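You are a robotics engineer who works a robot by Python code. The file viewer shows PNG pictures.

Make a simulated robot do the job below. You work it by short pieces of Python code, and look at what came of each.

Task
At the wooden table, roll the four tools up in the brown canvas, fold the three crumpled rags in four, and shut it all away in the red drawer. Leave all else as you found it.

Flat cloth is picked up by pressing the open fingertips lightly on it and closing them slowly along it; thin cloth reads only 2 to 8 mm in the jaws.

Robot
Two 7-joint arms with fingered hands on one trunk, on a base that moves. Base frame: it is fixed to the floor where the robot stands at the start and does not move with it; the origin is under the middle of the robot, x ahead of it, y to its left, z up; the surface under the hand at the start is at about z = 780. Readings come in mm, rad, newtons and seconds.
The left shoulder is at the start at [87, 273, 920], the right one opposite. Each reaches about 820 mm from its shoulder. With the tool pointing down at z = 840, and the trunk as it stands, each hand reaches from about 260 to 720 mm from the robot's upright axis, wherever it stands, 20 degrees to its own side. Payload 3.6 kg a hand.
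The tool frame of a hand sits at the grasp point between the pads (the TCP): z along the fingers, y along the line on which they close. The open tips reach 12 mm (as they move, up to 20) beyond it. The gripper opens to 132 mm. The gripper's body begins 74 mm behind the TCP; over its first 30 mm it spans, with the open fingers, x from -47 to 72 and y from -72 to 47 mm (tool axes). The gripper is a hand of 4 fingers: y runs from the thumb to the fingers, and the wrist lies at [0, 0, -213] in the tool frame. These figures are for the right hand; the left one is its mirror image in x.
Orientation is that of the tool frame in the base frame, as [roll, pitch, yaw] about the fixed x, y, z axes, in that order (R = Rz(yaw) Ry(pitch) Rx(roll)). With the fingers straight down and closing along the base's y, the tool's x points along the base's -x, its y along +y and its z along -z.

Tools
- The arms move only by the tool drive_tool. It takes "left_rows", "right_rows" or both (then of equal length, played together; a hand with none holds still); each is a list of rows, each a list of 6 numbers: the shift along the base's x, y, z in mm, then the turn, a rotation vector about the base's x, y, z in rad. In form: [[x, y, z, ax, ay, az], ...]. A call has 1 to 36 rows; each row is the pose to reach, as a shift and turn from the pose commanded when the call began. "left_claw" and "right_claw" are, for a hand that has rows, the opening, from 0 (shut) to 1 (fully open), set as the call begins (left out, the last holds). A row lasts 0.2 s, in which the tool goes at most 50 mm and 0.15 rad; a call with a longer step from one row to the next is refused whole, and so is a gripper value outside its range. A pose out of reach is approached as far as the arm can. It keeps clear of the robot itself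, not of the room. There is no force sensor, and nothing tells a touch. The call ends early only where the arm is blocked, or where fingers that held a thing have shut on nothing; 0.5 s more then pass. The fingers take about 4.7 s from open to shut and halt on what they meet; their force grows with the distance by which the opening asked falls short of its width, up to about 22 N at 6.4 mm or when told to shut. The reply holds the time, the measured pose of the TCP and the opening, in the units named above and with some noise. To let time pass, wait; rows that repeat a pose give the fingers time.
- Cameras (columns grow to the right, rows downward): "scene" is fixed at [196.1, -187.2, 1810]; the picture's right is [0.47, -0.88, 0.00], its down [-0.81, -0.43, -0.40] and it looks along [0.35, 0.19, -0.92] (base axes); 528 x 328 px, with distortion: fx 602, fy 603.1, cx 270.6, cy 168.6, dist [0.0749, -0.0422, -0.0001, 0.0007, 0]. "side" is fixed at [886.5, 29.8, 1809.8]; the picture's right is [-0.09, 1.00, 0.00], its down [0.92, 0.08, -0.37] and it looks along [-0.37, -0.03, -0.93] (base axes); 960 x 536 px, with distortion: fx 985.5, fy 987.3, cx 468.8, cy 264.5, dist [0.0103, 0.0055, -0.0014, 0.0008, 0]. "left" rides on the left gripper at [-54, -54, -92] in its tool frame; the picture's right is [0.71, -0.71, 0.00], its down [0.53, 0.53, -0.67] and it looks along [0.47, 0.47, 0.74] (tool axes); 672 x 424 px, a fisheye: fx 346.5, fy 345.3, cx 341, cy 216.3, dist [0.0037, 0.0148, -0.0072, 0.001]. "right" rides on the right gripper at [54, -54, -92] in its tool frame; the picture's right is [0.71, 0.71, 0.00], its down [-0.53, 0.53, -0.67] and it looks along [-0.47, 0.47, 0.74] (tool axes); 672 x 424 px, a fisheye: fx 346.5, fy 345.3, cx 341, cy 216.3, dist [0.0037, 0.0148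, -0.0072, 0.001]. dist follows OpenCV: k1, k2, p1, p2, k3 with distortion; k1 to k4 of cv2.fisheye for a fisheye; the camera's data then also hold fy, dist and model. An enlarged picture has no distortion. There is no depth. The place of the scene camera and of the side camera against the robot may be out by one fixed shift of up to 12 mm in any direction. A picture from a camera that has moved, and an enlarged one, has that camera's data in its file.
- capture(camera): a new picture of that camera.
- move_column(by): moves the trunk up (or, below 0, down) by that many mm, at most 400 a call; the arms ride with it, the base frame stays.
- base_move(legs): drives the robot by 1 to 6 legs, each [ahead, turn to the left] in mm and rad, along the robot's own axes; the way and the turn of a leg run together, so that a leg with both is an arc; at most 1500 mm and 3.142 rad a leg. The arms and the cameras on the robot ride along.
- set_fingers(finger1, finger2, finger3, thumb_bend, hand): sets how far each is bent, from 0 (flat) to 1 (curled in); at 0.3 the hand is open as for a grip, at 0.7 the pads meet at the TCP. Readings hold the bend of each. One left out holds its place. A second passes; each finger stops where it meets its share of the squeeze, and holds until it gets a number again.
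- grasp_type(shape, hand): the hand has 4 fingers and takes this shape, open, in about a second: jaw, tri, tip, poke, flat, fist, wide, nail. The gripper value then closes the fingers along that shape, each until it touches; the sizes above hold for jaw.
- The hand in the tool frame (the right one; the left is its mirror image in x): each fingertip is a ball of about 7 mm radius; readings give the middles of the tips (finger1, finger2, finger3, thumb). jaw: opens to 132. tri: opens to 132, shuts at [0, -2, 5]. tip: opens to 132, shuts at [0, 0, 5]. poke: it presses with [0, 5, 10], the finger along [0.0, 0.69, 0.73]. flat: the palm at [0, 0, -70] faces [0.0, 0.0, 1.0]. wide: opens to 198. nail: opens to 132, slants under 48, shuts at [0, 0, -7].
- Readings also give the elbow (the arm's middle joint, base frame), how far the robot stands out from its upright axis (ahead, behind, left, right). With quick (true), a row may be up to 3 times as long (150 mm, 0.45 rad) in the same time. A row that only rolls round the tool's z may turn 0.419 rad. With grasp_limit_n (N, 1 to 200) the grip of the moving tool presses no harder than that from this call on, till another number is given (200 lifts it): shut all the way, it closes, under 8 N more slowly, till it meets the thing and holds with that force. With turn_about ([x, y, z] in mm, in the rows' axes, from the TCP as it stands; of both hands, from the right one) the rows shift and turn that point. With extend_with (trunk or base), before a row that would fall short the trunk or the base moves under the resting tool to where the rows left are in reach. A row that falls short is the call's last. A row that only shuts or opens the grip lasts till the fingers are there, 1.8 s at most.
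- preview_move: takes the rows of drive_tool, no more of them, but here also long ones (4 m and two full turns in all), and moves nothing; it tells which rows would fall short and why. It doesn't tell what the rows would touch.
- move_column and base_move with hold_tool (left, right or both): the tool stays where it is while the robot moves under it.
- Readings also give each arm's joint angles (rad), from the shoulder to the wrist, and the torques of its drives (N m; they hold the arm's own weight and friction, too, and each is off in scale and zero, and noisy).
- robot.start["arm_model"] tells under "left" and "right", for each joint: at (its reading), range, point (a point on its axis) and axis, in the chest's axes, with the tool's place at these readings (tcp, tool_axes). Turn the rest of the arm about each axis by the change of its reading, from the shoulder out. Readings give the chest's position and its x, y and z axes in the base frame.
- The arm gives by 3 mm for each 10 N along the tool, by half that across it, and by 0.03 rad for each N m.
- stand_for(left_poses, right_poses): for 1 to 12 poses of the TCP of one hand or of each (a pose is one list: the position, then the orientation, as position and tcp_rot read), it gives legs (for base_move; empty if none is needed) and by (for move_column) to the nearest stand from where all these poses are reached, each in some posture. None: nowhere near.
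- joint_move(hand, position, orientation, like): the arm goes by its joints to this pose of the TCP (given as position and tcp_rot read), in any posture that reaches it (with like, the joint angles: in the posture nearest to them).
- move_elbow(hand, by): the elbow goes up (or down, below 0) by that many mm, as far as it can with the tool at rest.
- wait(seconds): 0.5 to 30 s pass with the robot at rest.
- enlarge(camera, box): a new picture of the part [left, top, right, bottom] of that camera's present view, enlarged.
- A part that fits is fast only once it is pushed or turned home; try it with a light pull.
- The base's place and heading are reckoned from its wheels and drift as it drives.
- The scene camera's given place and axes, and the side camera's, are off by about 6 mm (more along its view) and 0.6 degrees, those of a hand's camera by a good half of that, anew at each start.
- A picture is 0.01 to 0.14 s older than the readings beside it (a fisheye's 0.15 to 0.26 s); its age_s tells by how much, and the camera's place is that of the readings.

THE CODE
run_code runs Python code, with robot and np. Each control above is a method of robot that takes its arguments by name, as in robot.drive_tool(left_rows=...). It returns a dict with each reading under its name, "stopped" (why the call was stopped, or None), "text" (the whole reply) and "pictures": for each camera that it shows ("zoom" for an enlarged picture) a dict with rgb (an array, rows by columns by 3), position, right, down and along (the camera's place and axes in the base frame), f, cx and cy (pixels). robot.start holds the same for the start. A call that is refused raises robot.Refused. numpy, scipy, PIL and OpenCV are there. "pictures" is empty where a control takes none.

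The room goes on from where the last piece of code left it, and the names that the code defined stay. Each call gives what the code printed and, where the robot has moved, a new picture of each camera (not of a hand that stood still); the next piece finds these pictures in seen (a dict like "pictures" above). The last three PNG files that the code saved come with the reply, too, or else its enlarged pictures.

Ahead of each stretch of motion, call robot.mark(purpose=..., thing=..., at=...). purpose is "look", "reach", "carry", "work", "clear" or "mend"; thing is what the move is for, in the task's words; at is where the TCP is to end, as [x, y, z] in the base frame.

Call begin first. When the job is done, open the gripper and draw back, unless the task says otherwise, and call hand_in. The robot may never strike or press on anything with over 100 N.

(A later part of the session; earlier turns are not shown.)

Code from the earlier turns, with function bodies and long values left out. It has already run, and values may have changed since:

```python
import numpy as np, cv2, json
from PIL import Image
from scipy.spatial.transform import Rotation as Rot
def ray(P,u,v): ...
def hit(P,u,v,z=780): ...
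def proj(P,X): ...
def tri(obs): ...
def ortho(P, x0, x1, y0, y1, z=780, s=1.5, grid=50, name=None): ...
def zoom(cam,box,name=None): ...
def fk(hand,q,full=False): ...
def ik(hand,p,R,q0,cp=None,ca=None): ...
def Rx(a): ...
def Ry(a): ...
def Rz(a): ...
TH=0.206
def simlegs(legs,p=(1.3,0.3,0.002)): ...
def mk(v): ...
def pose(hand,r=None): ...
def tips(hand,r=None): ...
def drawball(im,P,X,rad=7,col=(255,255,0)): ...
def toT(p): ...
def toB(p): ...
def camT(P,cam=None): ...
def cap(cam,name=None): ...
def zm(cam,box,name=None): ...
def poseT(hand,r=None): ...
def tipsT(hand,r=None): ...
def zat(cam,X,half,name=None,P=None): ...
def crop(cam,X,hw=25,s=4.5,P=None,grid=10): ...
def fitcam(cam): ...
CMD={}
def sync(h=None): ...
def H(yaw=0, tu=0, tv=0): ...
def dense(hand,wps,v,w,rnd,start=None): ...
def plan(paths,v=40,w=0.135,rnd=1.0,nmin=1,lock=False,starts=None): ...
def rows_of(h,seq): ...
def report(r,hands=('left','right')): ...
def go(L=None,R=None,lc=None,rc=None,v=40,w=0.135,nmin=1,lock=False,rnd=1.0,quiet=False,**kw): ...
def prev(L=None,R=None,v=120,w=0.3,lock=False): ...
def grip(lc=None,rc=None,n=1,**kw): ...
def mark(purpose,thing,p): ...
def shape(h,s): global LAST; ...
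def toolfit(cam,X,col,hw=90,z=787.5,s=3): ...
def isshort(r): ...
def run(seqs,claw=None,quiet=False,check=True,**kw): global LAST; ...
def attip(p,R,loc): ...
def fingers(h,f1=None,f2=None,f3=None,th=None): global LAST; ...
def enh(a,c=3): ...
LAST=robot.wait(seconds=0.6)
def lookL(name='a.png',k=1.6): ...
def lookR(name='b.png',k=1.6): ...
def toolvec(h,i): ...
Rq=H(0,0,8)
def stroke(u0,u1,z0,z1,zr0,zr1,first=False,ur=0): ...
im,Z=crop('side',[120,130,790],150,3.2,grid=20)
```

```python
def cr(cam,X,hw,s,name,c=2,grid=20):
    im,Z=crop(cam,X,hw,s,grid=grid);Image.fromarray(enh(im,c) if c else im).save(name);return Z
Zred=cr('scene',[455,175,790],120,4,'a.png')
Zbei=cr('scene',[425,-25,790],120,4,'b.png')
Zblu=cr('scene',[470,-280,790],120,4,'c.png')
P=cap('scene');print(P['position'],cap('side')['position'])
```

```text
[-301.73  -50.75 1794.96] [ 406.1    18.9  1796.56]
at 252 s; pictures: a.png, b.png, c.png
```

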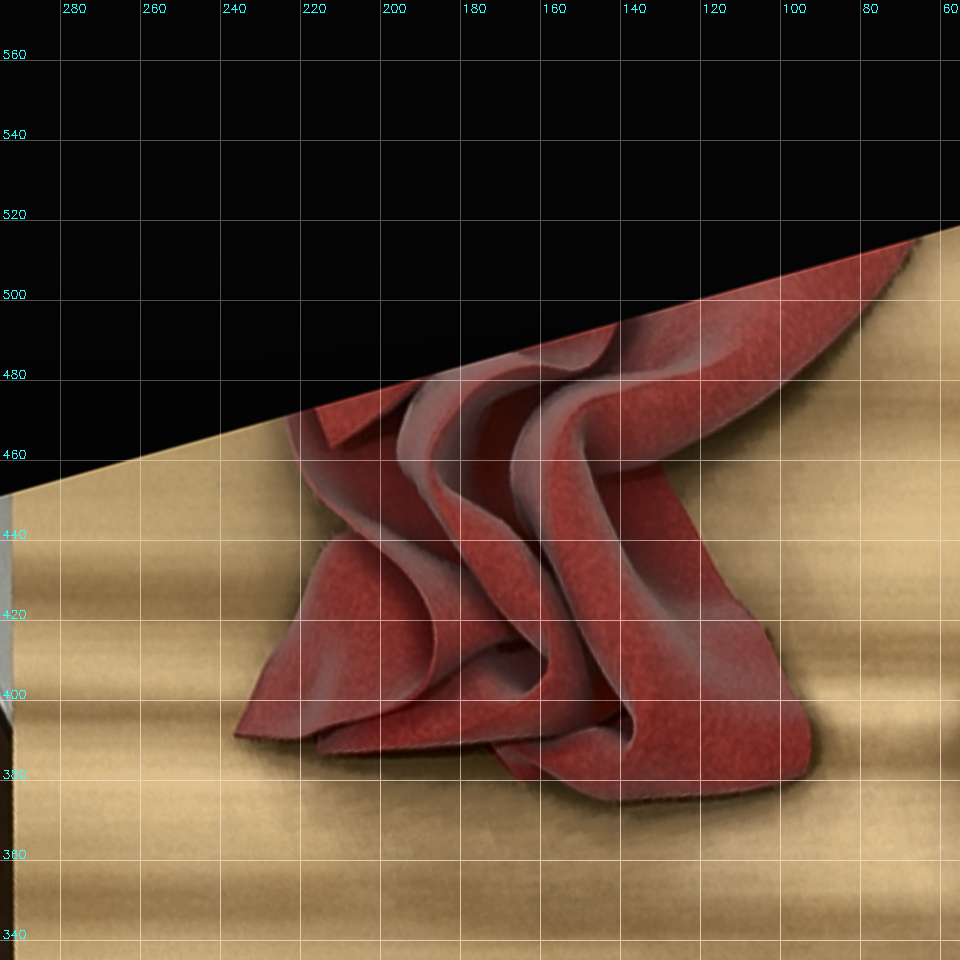

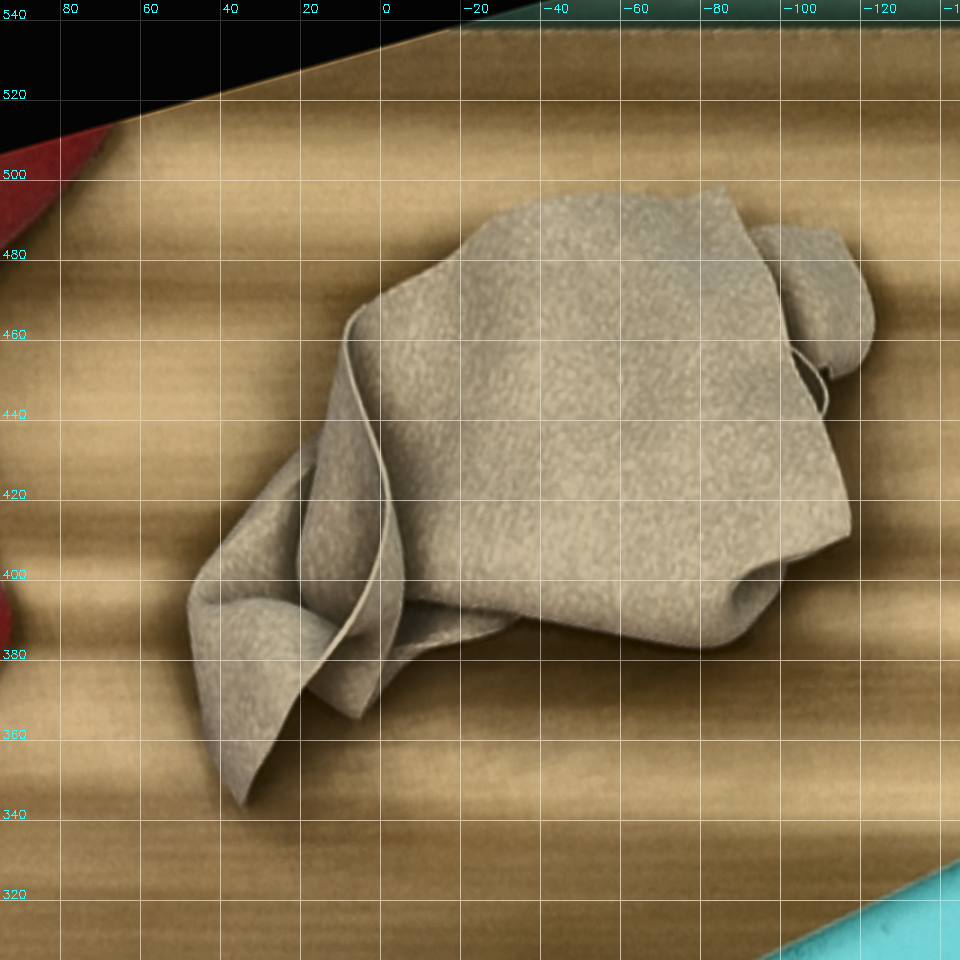

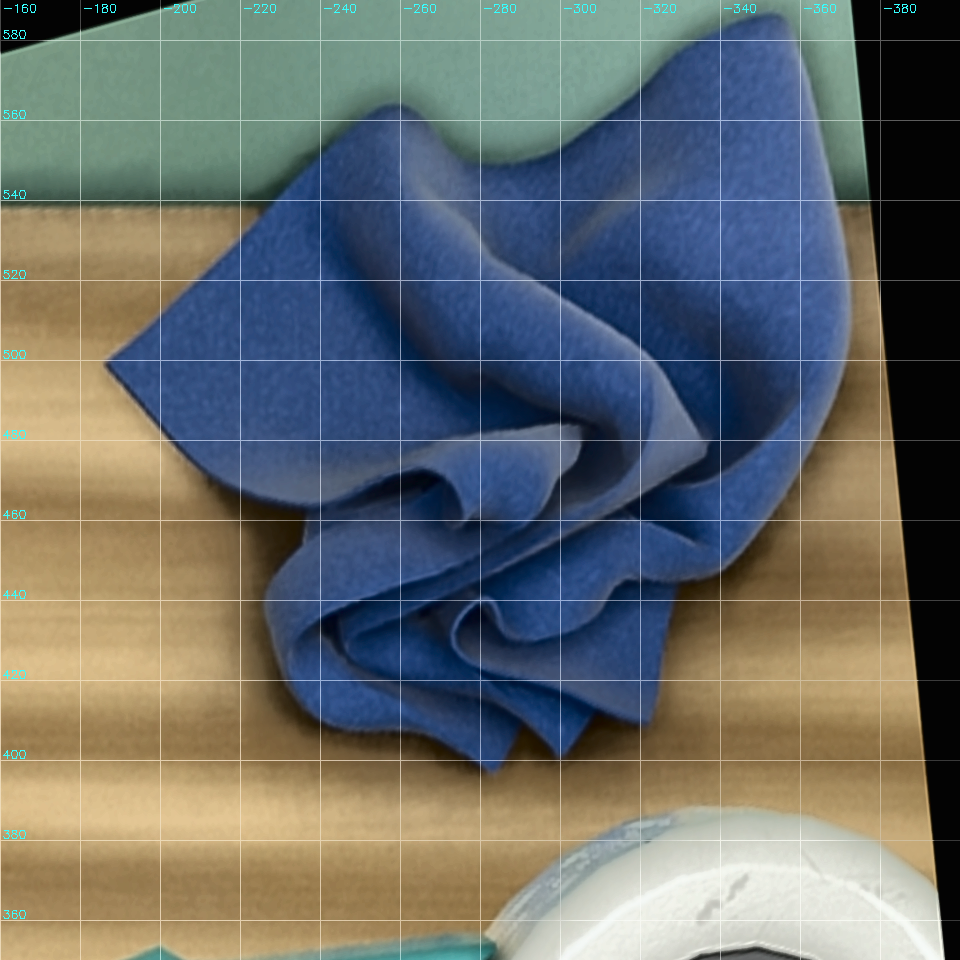

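```python
am=robot.start['arm_model']
for h in('left','right'):
    j=am[h]
    print(h,{k:(v if k!='joints' else [x['range'] for x in v]) for k,v in j.items()} if isinstance(j,dict) else j)
print([k for k in LAST.keys()])
Zr=zm('scene',[215,0,345,60],'a.png')
```

```text
left {'at': [2.30785, 1.05715, -1.52542, 1.59663, -0.99885, 1.69489, -0.53529], 'range': [[-1.15192, 2.96706], [-0.40143, 2.56563], [-2.56563, 2.56563], [0.03491, 2.51327], [-2.86234, 2.86234], [-2.00713, 2.00713], [-3.00197, 3.00197]], 'point': [[18.7, 214.6, 1.3], [33.5, 272.7, 33.4], [83.8, 320.6, 96.2], [215.1, 407.9, 250.1], [273.8, 343.6, 292.1], [364.5, 176.6, 339.3], [377.0, 176.2, 285.8]], 'axis': [[0.0003, -0.9553, -0.2955], [-0.6729, -0.2188, 0.7066], [-0.5374, -0.5118, -0.6703], [0.6953, 0.1808, -0.6956], [-0.4632, 0.8528, -0.2413], [0.8384, 0.5099, 0.1926], [-0.2277, 0.0066, 0.9737]], 'slides': [False, False, False, False, False, False, False], 'tcp': [413.0, 175.1, 132.0], 'tool_axes': [[-0.9737, 0.0003, -0.2277], [0.0018, 1.0, -0.0064], [0.2277, -0.0066, -0.9737]]}
right {'at': [2.56755, 0.99728, -1.92772, 1.31511, 2.3246, -1.6996, -0.85835], 'range': [[-1.15192, 2.96706], [-0.40143, 2.56563], [-2.56563, 2.56563], [0.03491, 2.51327], [-2.86234, 2.86234], [-2.00713, 2.00713], [-3.00197, 3.00197]], 'point': [[18.7, -214.6, 1.3], [29.5, -271.7, 36.6], [68.4, -311.3, 112.0], [177.2, -381.0, 290.5], [249.4, -339.0, 339.3], [387.4, -212.3, 396.2], [399.7, -212.6, 342.6]], 'axis': [[-0.0003, -0.9553, 0.2955], [0.8403, -0.1605, -0.5179], [0.4154, -0.4232, 0.8052], [-0.6656, 0.462, 0.5862], [0.7049, 0.6471, 0.2904], [0.6343, -0.7584, 0.1502], [0.2242, -0.0054, -0.9745]], 'slides': [False, False, False, False, False, False, False], 'tcp': [435.1, -213.5, 188.7], 'tool_axes': [[-0.9745, 0.0025, -0.2242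], [0.0037, 1.0, -0.0047], [0.2242, -0.0054, -0.9745]]}
['stopped', 'text', 'time_s', 'left_position', 'left_tcp_rot', 'left_finger_gap', 'left_shape', 'left_bend', 'left_fingertips', 'left_joint angles', 'left_joint torques', 'left_elbow', 'right_position', 'right_tcp_rot', 'right_finger_gap', 'right_shape', 'right_bend', 'right_fingertips', 'right_joint angles', 'right_joint torques', 'right_elbow', "left joints allow a turn about the tool's z of", "right joints allow a turn about the tool's z of", 'trunk travel left (down, up)', 'robot x, y, heading', 'stands out', 'chest position', 'chest axes', 'pictures']
at 252 s; pictures: a.png
```

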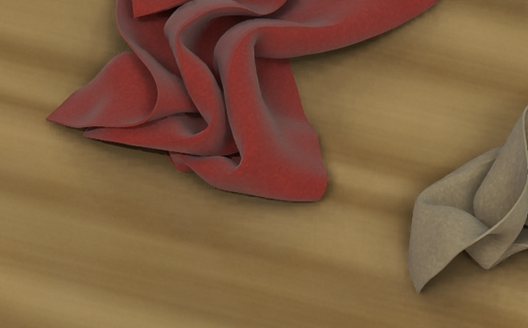

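```python
mark('reach','red rag',[350,215,905])
go(L=[((72,172,822),H(0),7),((110,180,870),H(-10),30),((330,205,915),H(-70,8),45)],R=[((68,57,822),Rq,8),((95,40,870),H(0,0,4),30),((230,-40,915),H(30,8),45)],lock=True,grasp_limit_n=20)
shape('left','tip');shape('right','tip')
PL=cap('left','a.png');PR=cap('right','b.png')
im=ortho(PL,330,560,40,290,z=790,s=3.8,grid=20,name='c.png')
```

```text
left t=254.5 pos [329.5 206.2 914. ] err [-0.5  1.2 -1. ] rot err [-0.3  0.1  0.1] gap 87.4 fingers q [2.169, 0.656, -1.424, 0.927, -1.281, 1.695, -2.187]
right t=254.5 pos [230.  -40.2 914.7] err [ 0.  -0.2 -0.3] rot err [-0.   0.1 -0.1] gap 89.8 fingers q [2.328, 0.901, -1.511, 1.63, 2.033, -1.592, -0.735]
left tip [0.05, 0.31, 0.05, 0.33] [[-96.5, 0.0, -9.0], [0.0, 70.6, 4.5], [96.0, 0.5, -8.5], [0.0, -71.6, 4.1]]
right tip [0.05, 0.33, 0.05, 0.35] [[97.8, 1.1, -10.2], [-0.3, 67.2, 5.8], [-96.7, -0.8, -10.3], [0.0, -68.3, 5.6]]
at 257 s; pictures: scene, right, left, side, a.png, b.png, c.png
```

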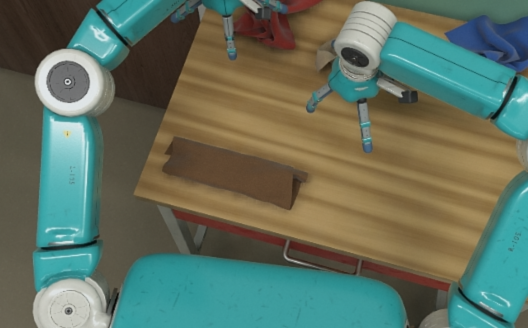

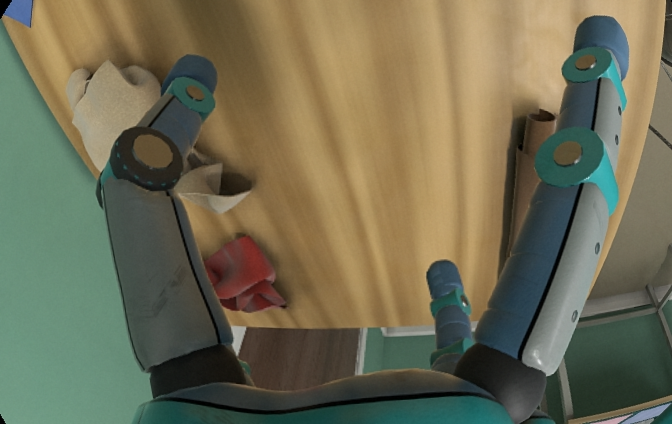

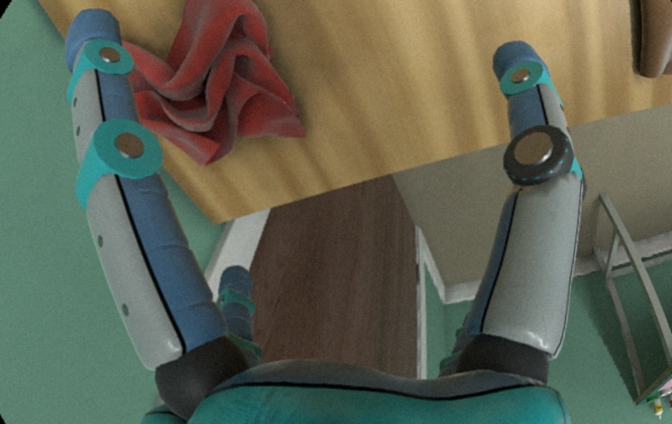

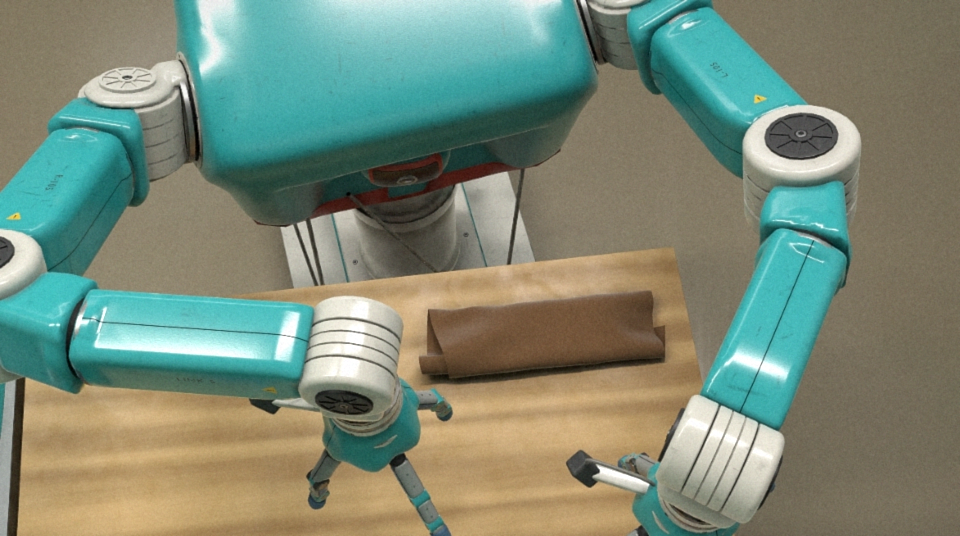

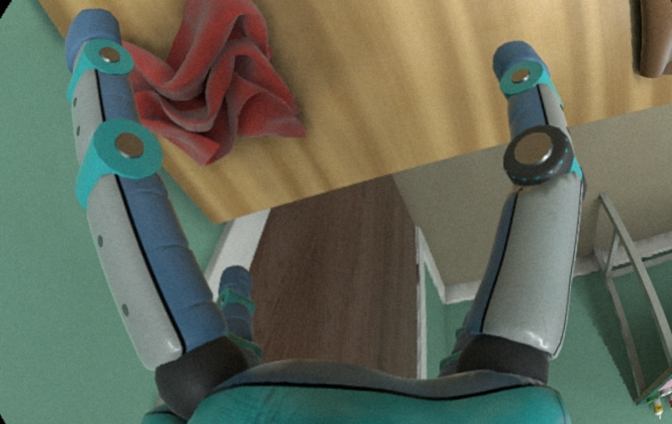

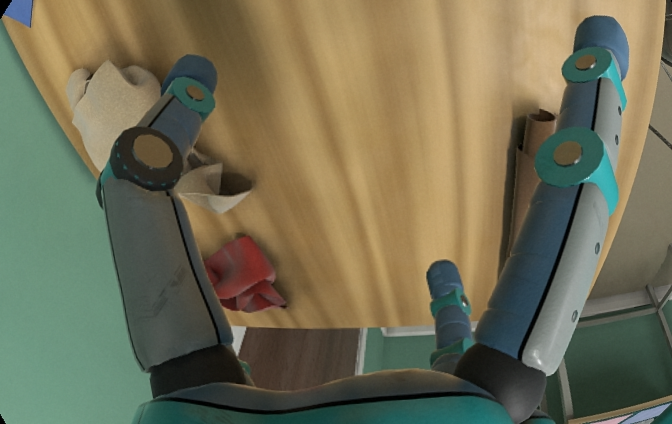

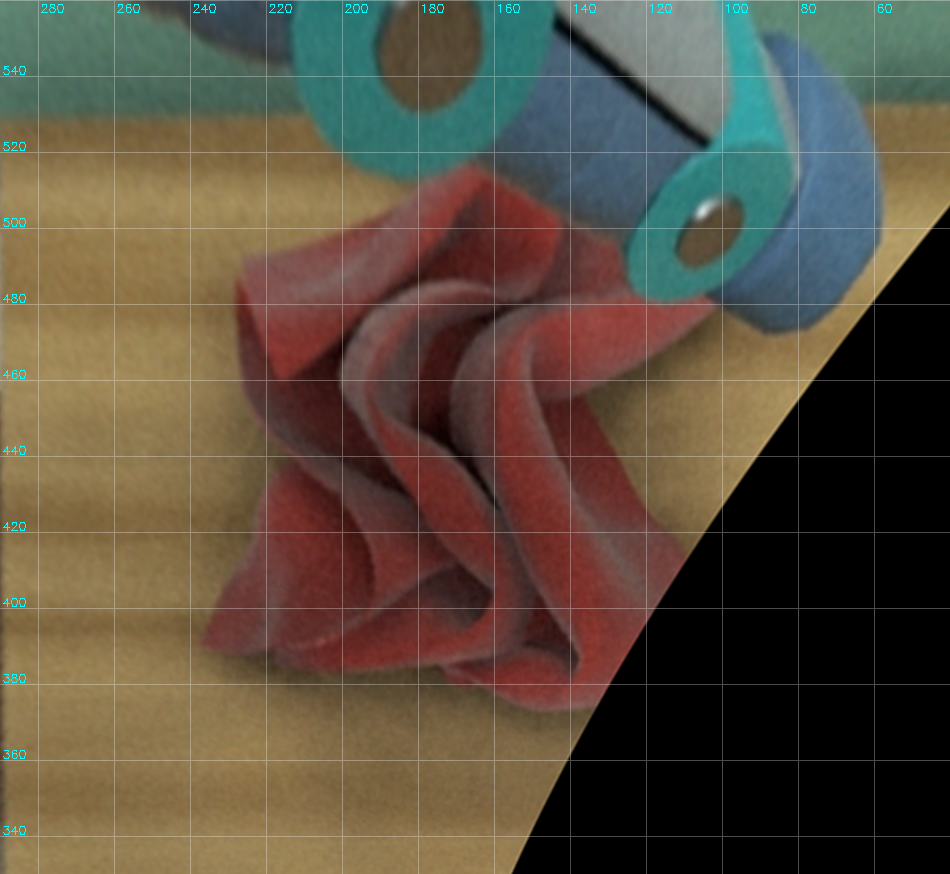

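```python
ZL=zm('left',[120,0,320,180],'a.png');ZR=zm('right',[195,215,305,325],'b.png');ZR2=zm('right',[50,40,270,230],'c.png')
for y in(-58,):
    for tu in(0,8,14):
        prev(L=[((403,217,800),H(y,tu))])
print(LAST['trunk travel left (down, up)'],LAST['stands out'],LAST['chest position'])
```

```text
2 rows: left hand would fall short: row 2 (row 2: the arm is stretched; short by 49.0 mm and 0.105 rad; no clear posture reaches the last pose from here; it does with the base 100.0 mm ahead and 0.0 to the left; it does with the tool turned by [0.367, -0.384, 0.0] rad about the base axes; with extend_with the robot looks for a place from which the rows are in reach)
2 rows: every row is in reach
2 rows: every row is in reach
[-172.0, 504.0] [700.0, 250.0, 370.0, 420.0] [280.2, -118.5, 894.8]
at 257 s; pictures: scene, side, a.png, b.png, c.png
```

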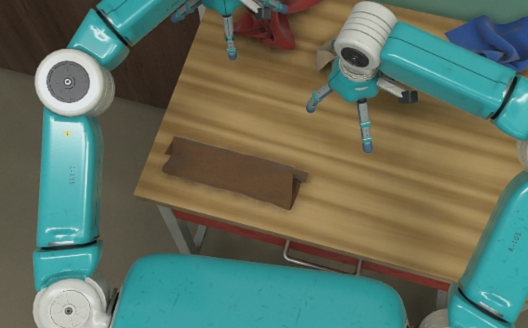

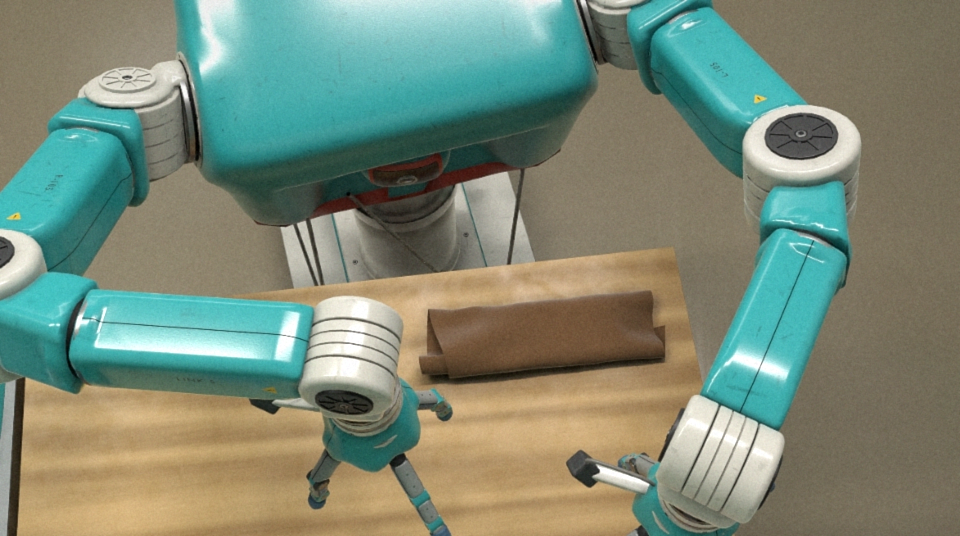

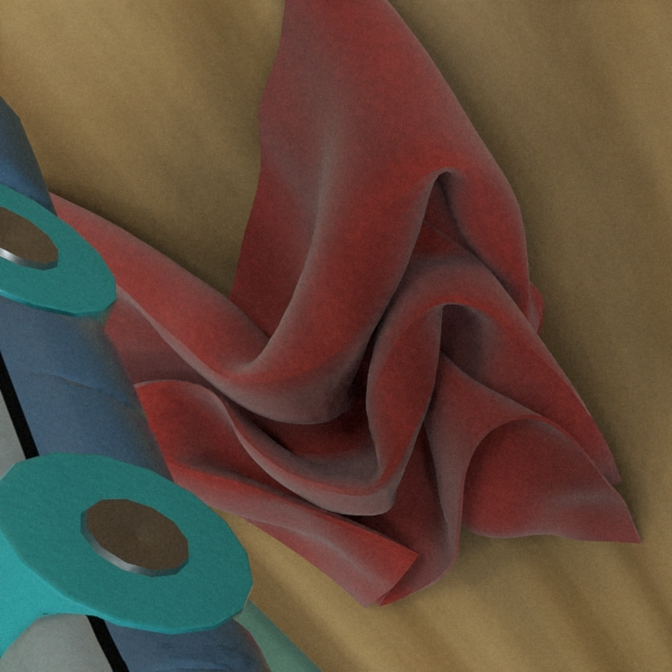

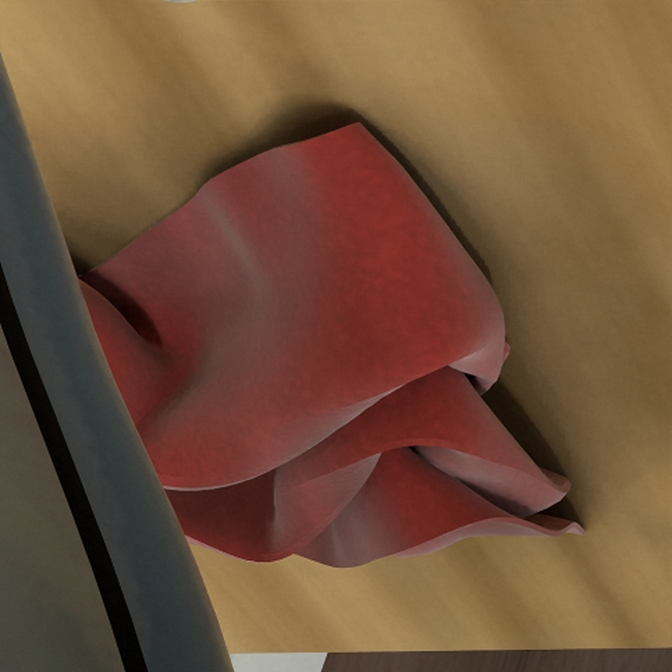

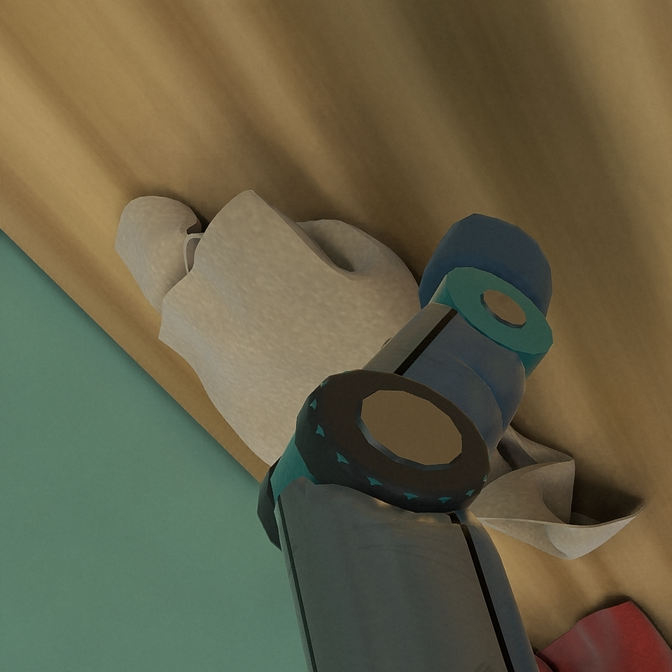

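```python
B_,e=tri([(Zr,49,122),(ZL,640,541),(ZR,583,532)]);print('B',B_,e)
A_,e=tri([(Zr,326,199),(ZR,360,124)]);print('A',A_,e)
def lean(yaw,ang,d):
    d=np.array(d,float);d/=np.linalg.norm(d);return H(yaw,ang*d[0],ang*d[1])
def pose6(p,R):
    Rb=Rz(np.degrees(TH))@R
    return [float(x) for x in toB(p)]+[float(x) for x in Rot.from_matrix(Rb).as_euler('xyz')]
print(pose6(*poseT('left')),LAST['left_position'],LAST['left_tcp_rot'])
for ang in(8,12,16):
    prev(R=[((330,60,850),H(50,8)),((391,112,795),lean(60,ang,(0.5,0.87)))],v=60)
for ang in(0,4):
    prev(L=[((403,217,795),lean(-58,ang,(0.53,-0.85)))],v=60)
r=robot.stand_for(left_poses=[pose6((403,217,795),H(-58,2))],right_poses=[pose6((391,112,795),lean(60,7,(0.5,0.87)))]);print(r['text'] if 'text' in r else r)
```

```text
B [393.28 238.2  783.34] [2.3, 2.8, 1.0]
A [378.67  90.22 792.09] [2.4, 2.4]
[773.6, 196.3, 914.0999999999998, 3.011, 0.05200000000000027, 2.1259999999999994] [773.6, 196.3, 914.1] [3.011, 0.052, 2.126]
5 rows: right hand would fall short: row 5 (row 5: the arm would meet the robot's body; short by 39.0 mm and 0.087 rad; no clear posture reaches the last pose from here; it does with the base 100.0 mm ahead and 0.0 to the left; it does with the tool turned by [0.489, -0.157, 0.0] rad about the base axes; with extend_with the robot looks for a place from which the rows are in reach)
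5 rows: right hand would fall short: row 5 (row 5: the arm would meet the robot's body; short by 21.0 mm and 0.052 rad; no clear posture reaches the last pose from here; it does with the base 100.0 mm ahead and 0.0 to the left; it does with the tool turned by [0.506, -0.157, 0.0] rad about the base axes; with extend_with the robot looks for a place from which the rows are in reach)
5 rows: every row is in reach
3 rows: left hand would fall short: row 3 (row 3: the arm is stretched; short by 46.0 mm and 0.087 rad; no clear posture reaches the last pose from here; it does with the base 100.0 mm ahead and 0.0 to the left; it does with the tool turned by [0.367, -0.384, 0.0] rad about the base axes; with extend_with the robot looks for a place from which the rows are in reach)
3 rows: left hand would fall short: row 3 (row 3: the arm is stretched; short by 36.0 mm and 0.07 rad; no clear posture reaches the last pose from here; it does with the base 100.0 mm ahead and 0.0 to the left; it does with the tool turned by [0.367, -0.384, 0.035] rad about the base axes; with extend_with the robot looks for a place from which the rows are in reach)
legs: [[0.0, -0.464], [167.7, 0.0], [0.0, 0.464]]
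by: 100.0
at 257 s; pictures: scene, side
```

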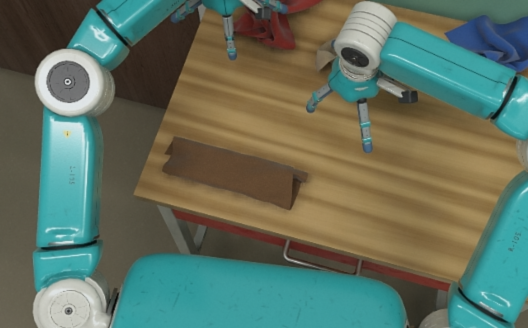

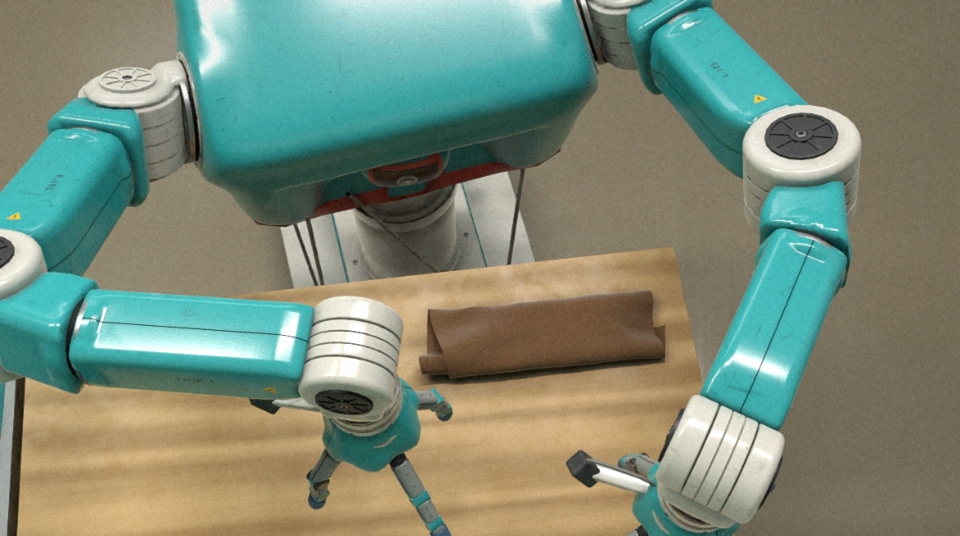

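```python
dB=np.array([0.53,-0.85]);RB=lean(32,16,dB)
dA=np.array([0.5,0.87]);RA=lean(-30,22,dA)
# near tips: left finger2 (+y), right thumb (-y)
gB=attip([389,244,784.0],RB,[0,20,5]);gA=attip([373,82,786.0],RA,[0,-22,5]);print(gB[0],gA[0])
prev(L=[(gB[0]+[-10,10,30],RB),gB],R=[(gA[0]+[-25,-30,35],RA),gA],v=60)
mark('reach','red rag',gB[0])
go(L=[(gB[0]+[-25,10,80],lean(-10,12,(1,-0.5)),30),(gB[0]+[-6,8,24],RB,15)],R=[(gA[0]+[-50,-60,80],lean(-15,16,dA),30),(gA[0]+[-28,-40,30],RA,15)],lc=26,rc=30,lock=True)
print(tipsT('left'),tipsT('right'))
PL=cap('left');PR=cap('right')
ZL=zat('left',B_+[10,-15,0],90,'a.png');ZR=zat('right',A_+[10,15,0],90,'b.png')
```

```text
[398.46 228.87 794.32] [382.27  98.04 798.88]
7 rows: every row is in reach
left t=259.8 pos [392.8 237.8 817.3] err [ 0.4  0.9 -1. ] rot err [0.1 0.3 0.1] gap 26.2 tip q [1.969, 0.585, -1.45, 0.614, -1.157, 1.484, -0.709]
right t=259.8 pos [354.2  58.1 828.3] err [-0.1  0.  -0.6] rot err [ 0.2 -0.1  0.2] gap 30.8 tip q [2.129, 0.668, -1.628, 1.213, 2.009, -1.122, 0.042]
[[472.23 290.79 823.85]
 [383.1  251.9  808.09]
 [311.57 188.43 825.28]
 [403.76 219.83 818.36]] [[271.18 102.73 834.28]
 [365.06  77.69 831.84]
 [435.23   7.07 836.63]
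 [343.98  42.12 814.85]]
at 260 s; pictures: scene, right, left, side, a.png, b.png
```

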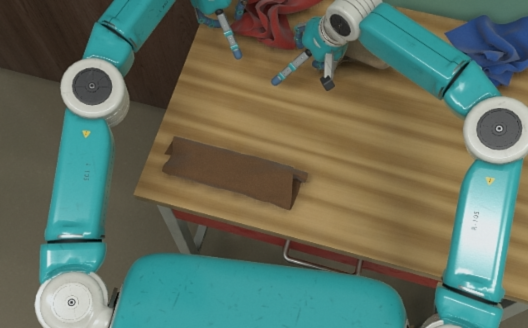

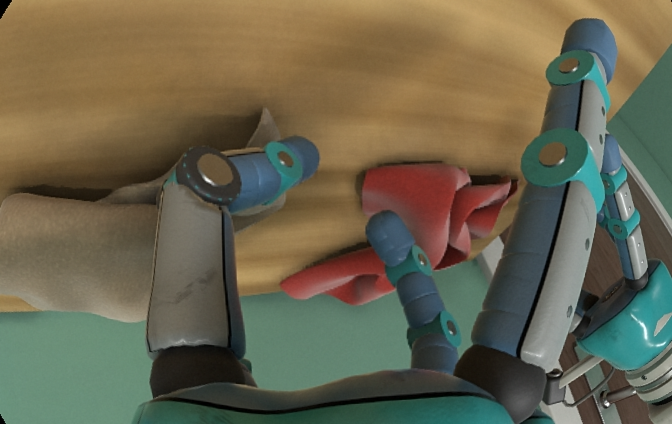

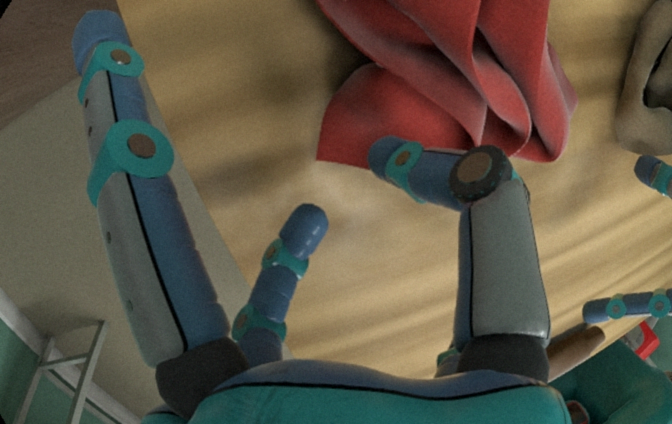

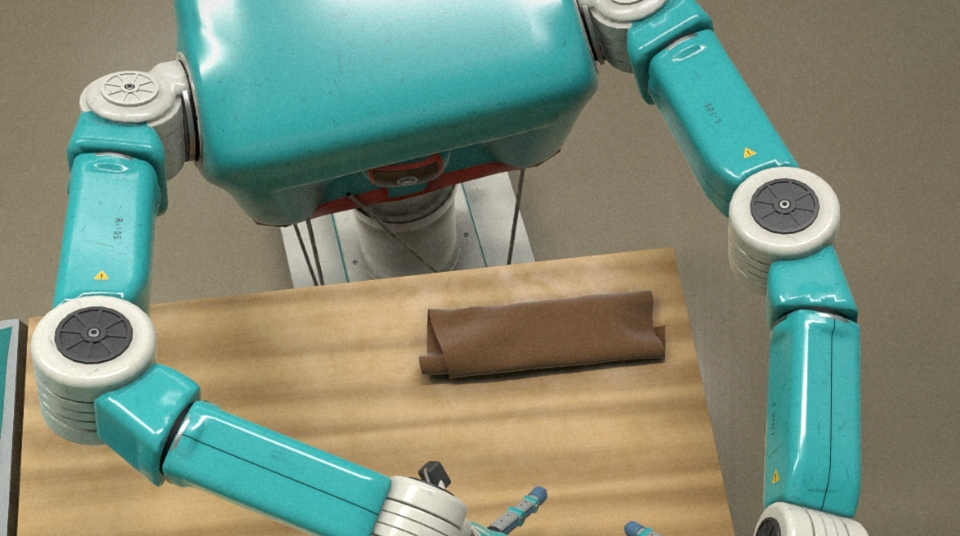

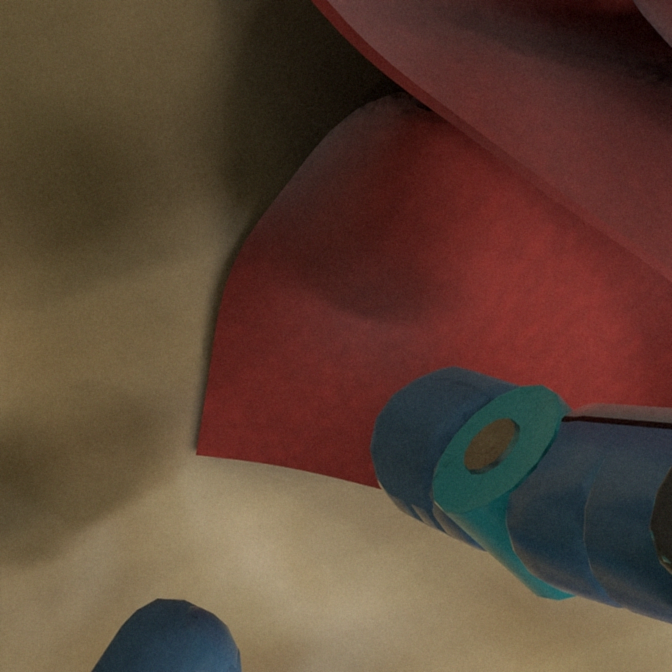

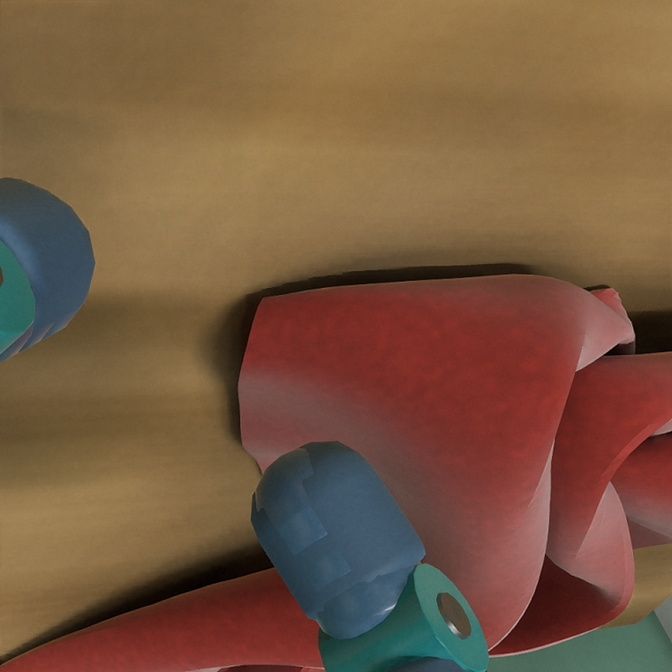

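```python
ZL2,ZR2b=ZL,ZR
B2,e=tri([(ZL2,197,455),(Zr,49,122)]);print(B2,e,hit(ZL2,197,455,779),hit(ZL2,197,455,783))
Za=zm('right',[345,150,425,230]);Image.fromarray(enh(Za['rgb'],3)).save('a.png')
Zb=zm('left',[480,40,610,170]);Image.fromarray(enh(Zb['rgb'],3)).save('b.png')
Zc=zm('scene',[235,5,315,55]);Image.fromarray(cv2.resize(enh(Zc['rgb'],3),None,fx=1.8,fy=1.8,interpolation=cv2.INTER_CUBIC)).save('c.png')
```

```text
[396.55 239.74 779.44] [2.5, 2.5] [395.62 242.12 779.  ] [397.27 242.21 783.  ]
at 260 s; pictures: a.png, b.png, c.png
```

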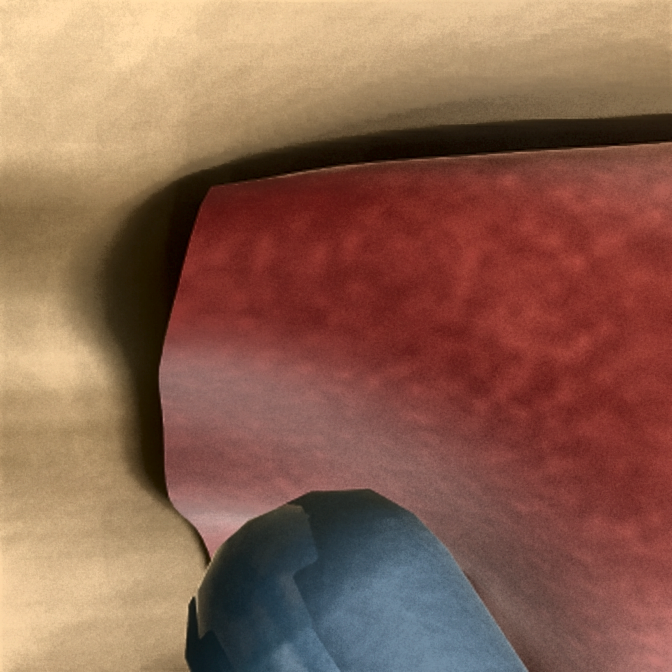

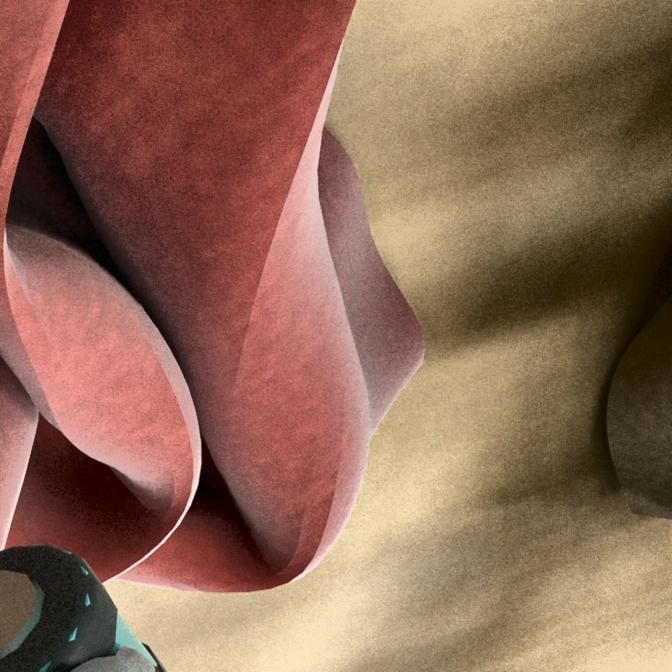

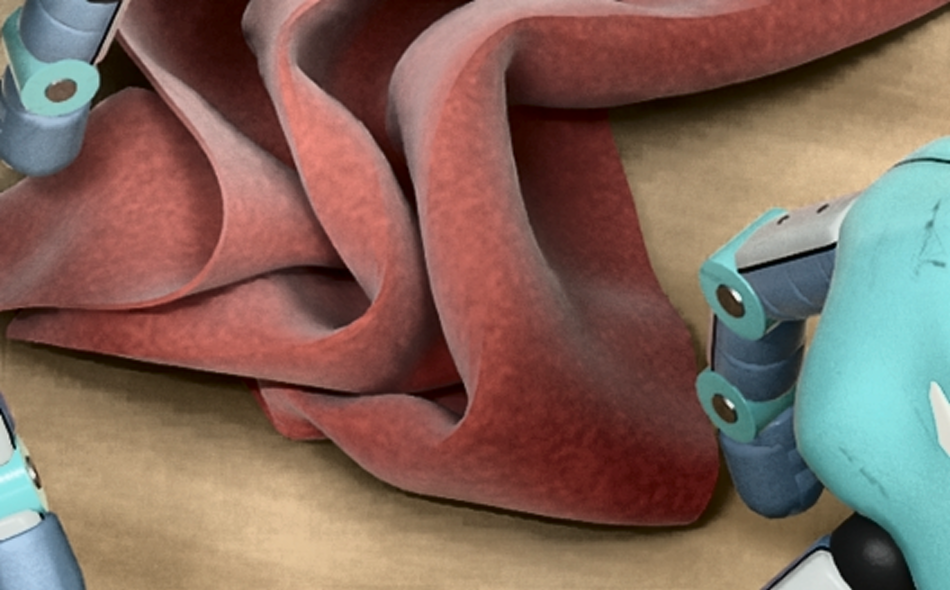

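```python
for uv in[(197,455),(210,350),(230,268),(290,468),(380,487)]:print(uv,hit(ZL2,*uv,779),hit(ZL2,*uv,786))
im,Z=crop('left',[410,225,781],45,9,grid=10);Image.fromarray(enh(im,2)).save('a.png')
```

```text
(197, 455) [395.62 242.12 779.  ] [398.51 242.27 786.  ]
(210, 350) [408.47 236.7  779.  ] [410.72 237.12 786.  ]
(230, 268) [417.4  231.64 779.  ] [419.21 232.31 786.  ]
(290, 468) [389.88 230.72 779.  ] [393.06 231.43 786.  ]
(380, 487) [383.14 219.35 779.  ] [386.65 220.62 786.  ]
at 260 s; pictures: a.png
```

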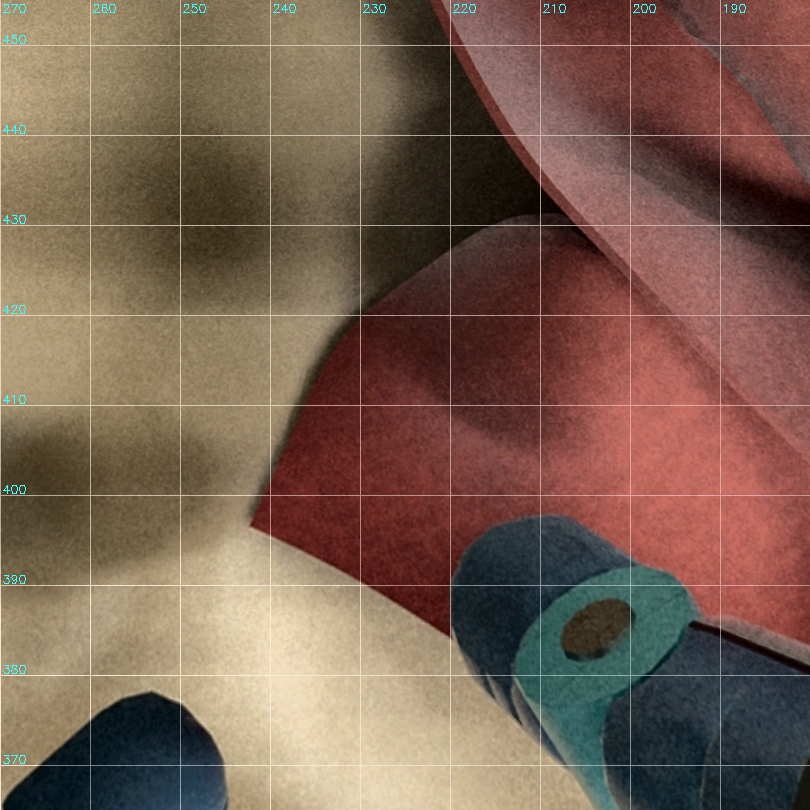

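```python
gB=attip([396.5,241,784.3],RB,[0,20,5])
go(L=[(gB[0]+[0,0,8],RB,10),gB+(4,)],R=[((290,10,870),lean(-30,14,dA),25)])
print(tipsT('left'))
go(L=[(gB[0]+[0,0,-2.8],RB,3,6),(gB[0]+[0,0,-2.8],RB,3,2)],lc=0,rnd=0)
print(tipsT('left'),LAST['left_bend'])
go(L=[(gB[0]+[-6,4,22],RB,8)])
print(tipsT('left'),LAST['left_bend'])
ZL=zat('left',poseT('left')[0],120,'a.png');PR=cap('right','b.png')
```

```text
left t=261.9 pos [405.8 227.  794.3] err [-0.1  1.1 -0.3] rot err [ 0.2  0.3 -0.1] gap 26.2 tip q [1.944, 0.464, -1.452, 0.426, -1.162, 1.48, -0.792]
right t=261.9 pos [289.6  10.7 870.2] err [-0.4  0.7  0.2] rot err [-0.1  0.  -0.1] gap 30.8 tip q [2.253, 0.815, -1.63, 1.452, 2.07, -1.295, 0.159]
[[485.41 279.67 801.04]
 [396.14 241.18 785.12]
 [324.33 177.95 802.09]
 [416.66 209.   795.31]]
left t=268.5 pos [405.4 226.8 793.3] err [-0.6  0.9  1.5] rot err [0.2 0.1 0. ] gap 0.0 tip q [1.941, 0.471, -1.452, 0.443, -1.164, 1.475, -0.784]
[[470.19 266.26 789.81]
 [404.95 227.8  784.26]
 [341.2  186.6  790.1 ]
 [407.67 222.51 788.64]] [0.27, 0.68, 0.28, 0.7]
left t=270.7 pos [399.8 230.6 815.9] err [-0.1  0.7 -0.7] rot err [ 0.2  0.2 -0.1] gap 0.0 tip q [1.972, 0.511, -1.447, 0.492, -1.161, 1.503, -0.759]
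[[475.24 278.8  819.57]
 [398.47 234.43 808.23]
 [325.19 184.91 817.97]
 [401.64 226.9  812.79]] [0.12, 0.7, 0.14, 0.7]
at 271 s; pictures: scene, right, left, side, a.png, b.png
```

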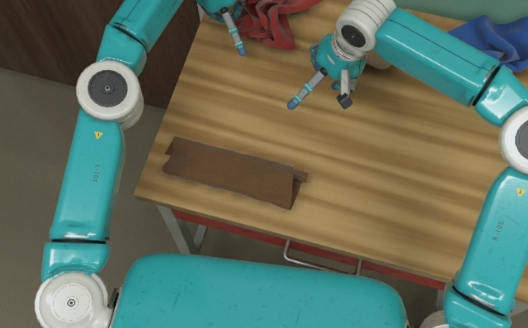

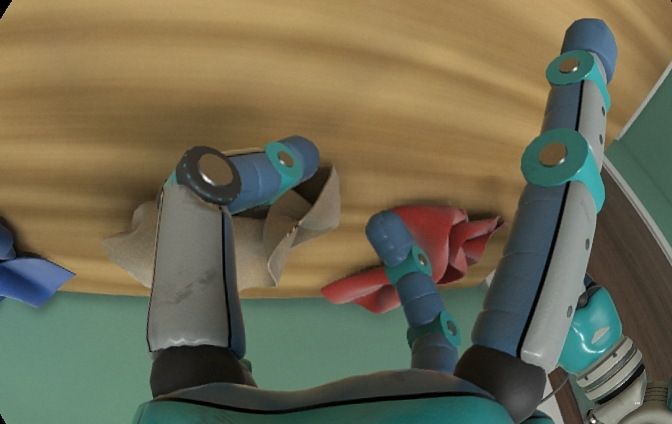

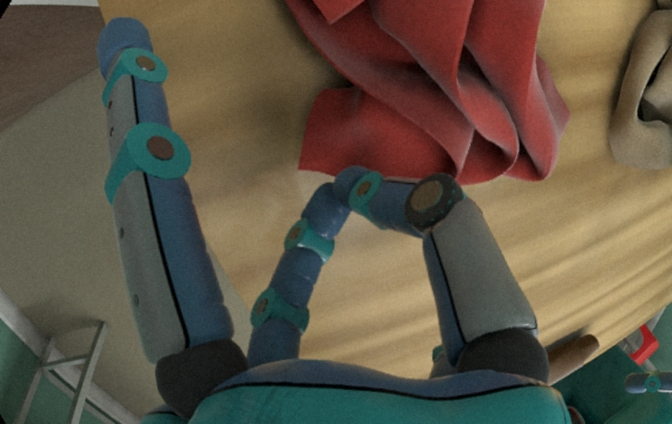

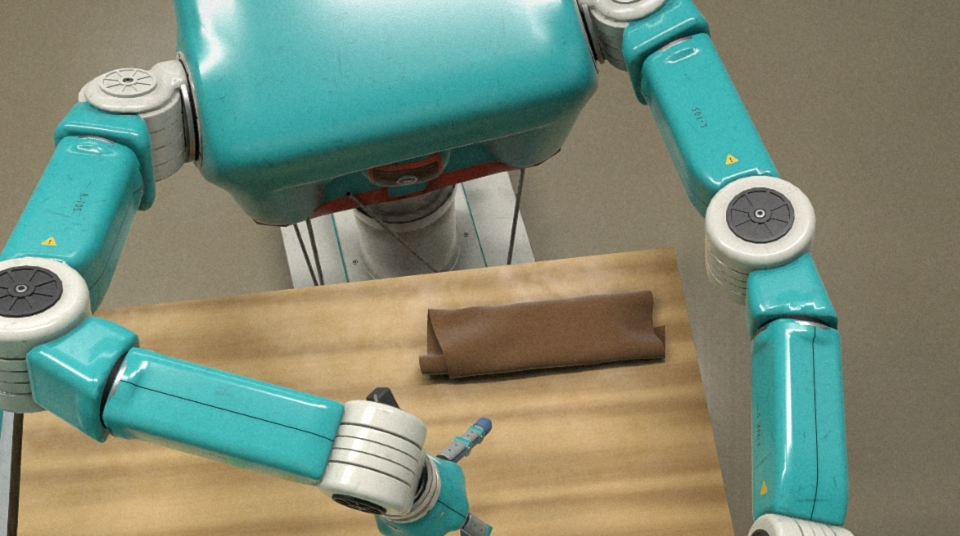

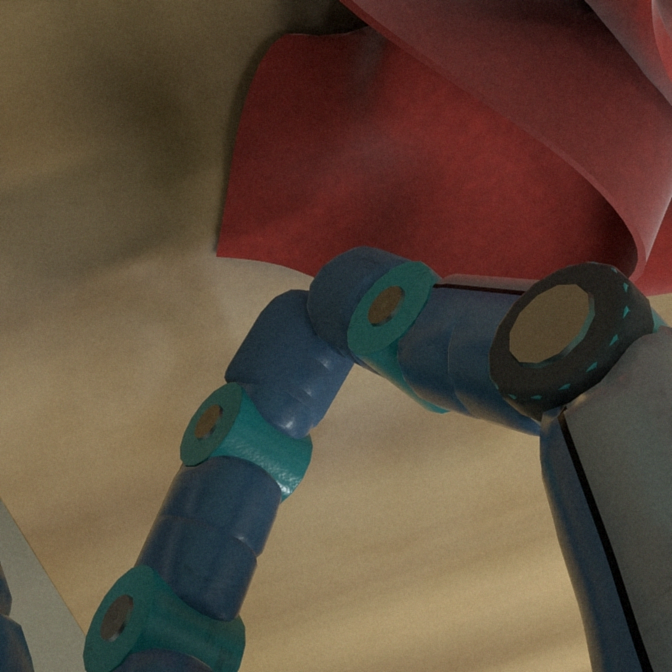

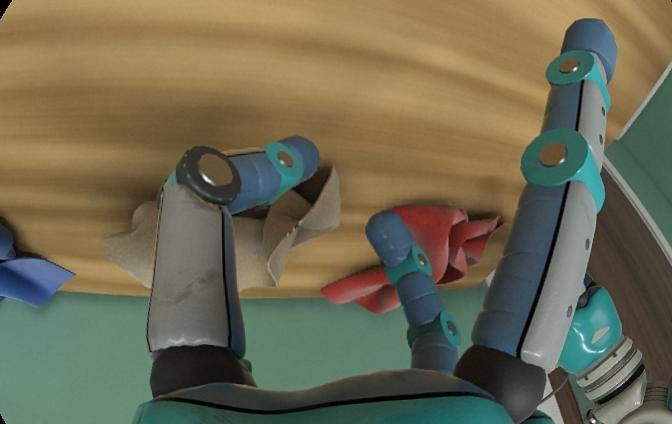

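```python
im,Z=crop('left',[410,220,780],45,9,grid=10);Image.fromarray(enh(im,2)).save('a.png')
im,Z=crop('scene',[410,220,780],45,9,grid=10);Image.fromarray(enh(im,2)).save('b.png')
im,Z=crop('right',[410,220,780],45,9,grid=10);Image.fromarray(enh(im,2)).save('c.png')
```

```text
at 271 s; pictures: a.png, b.png, c.png
```

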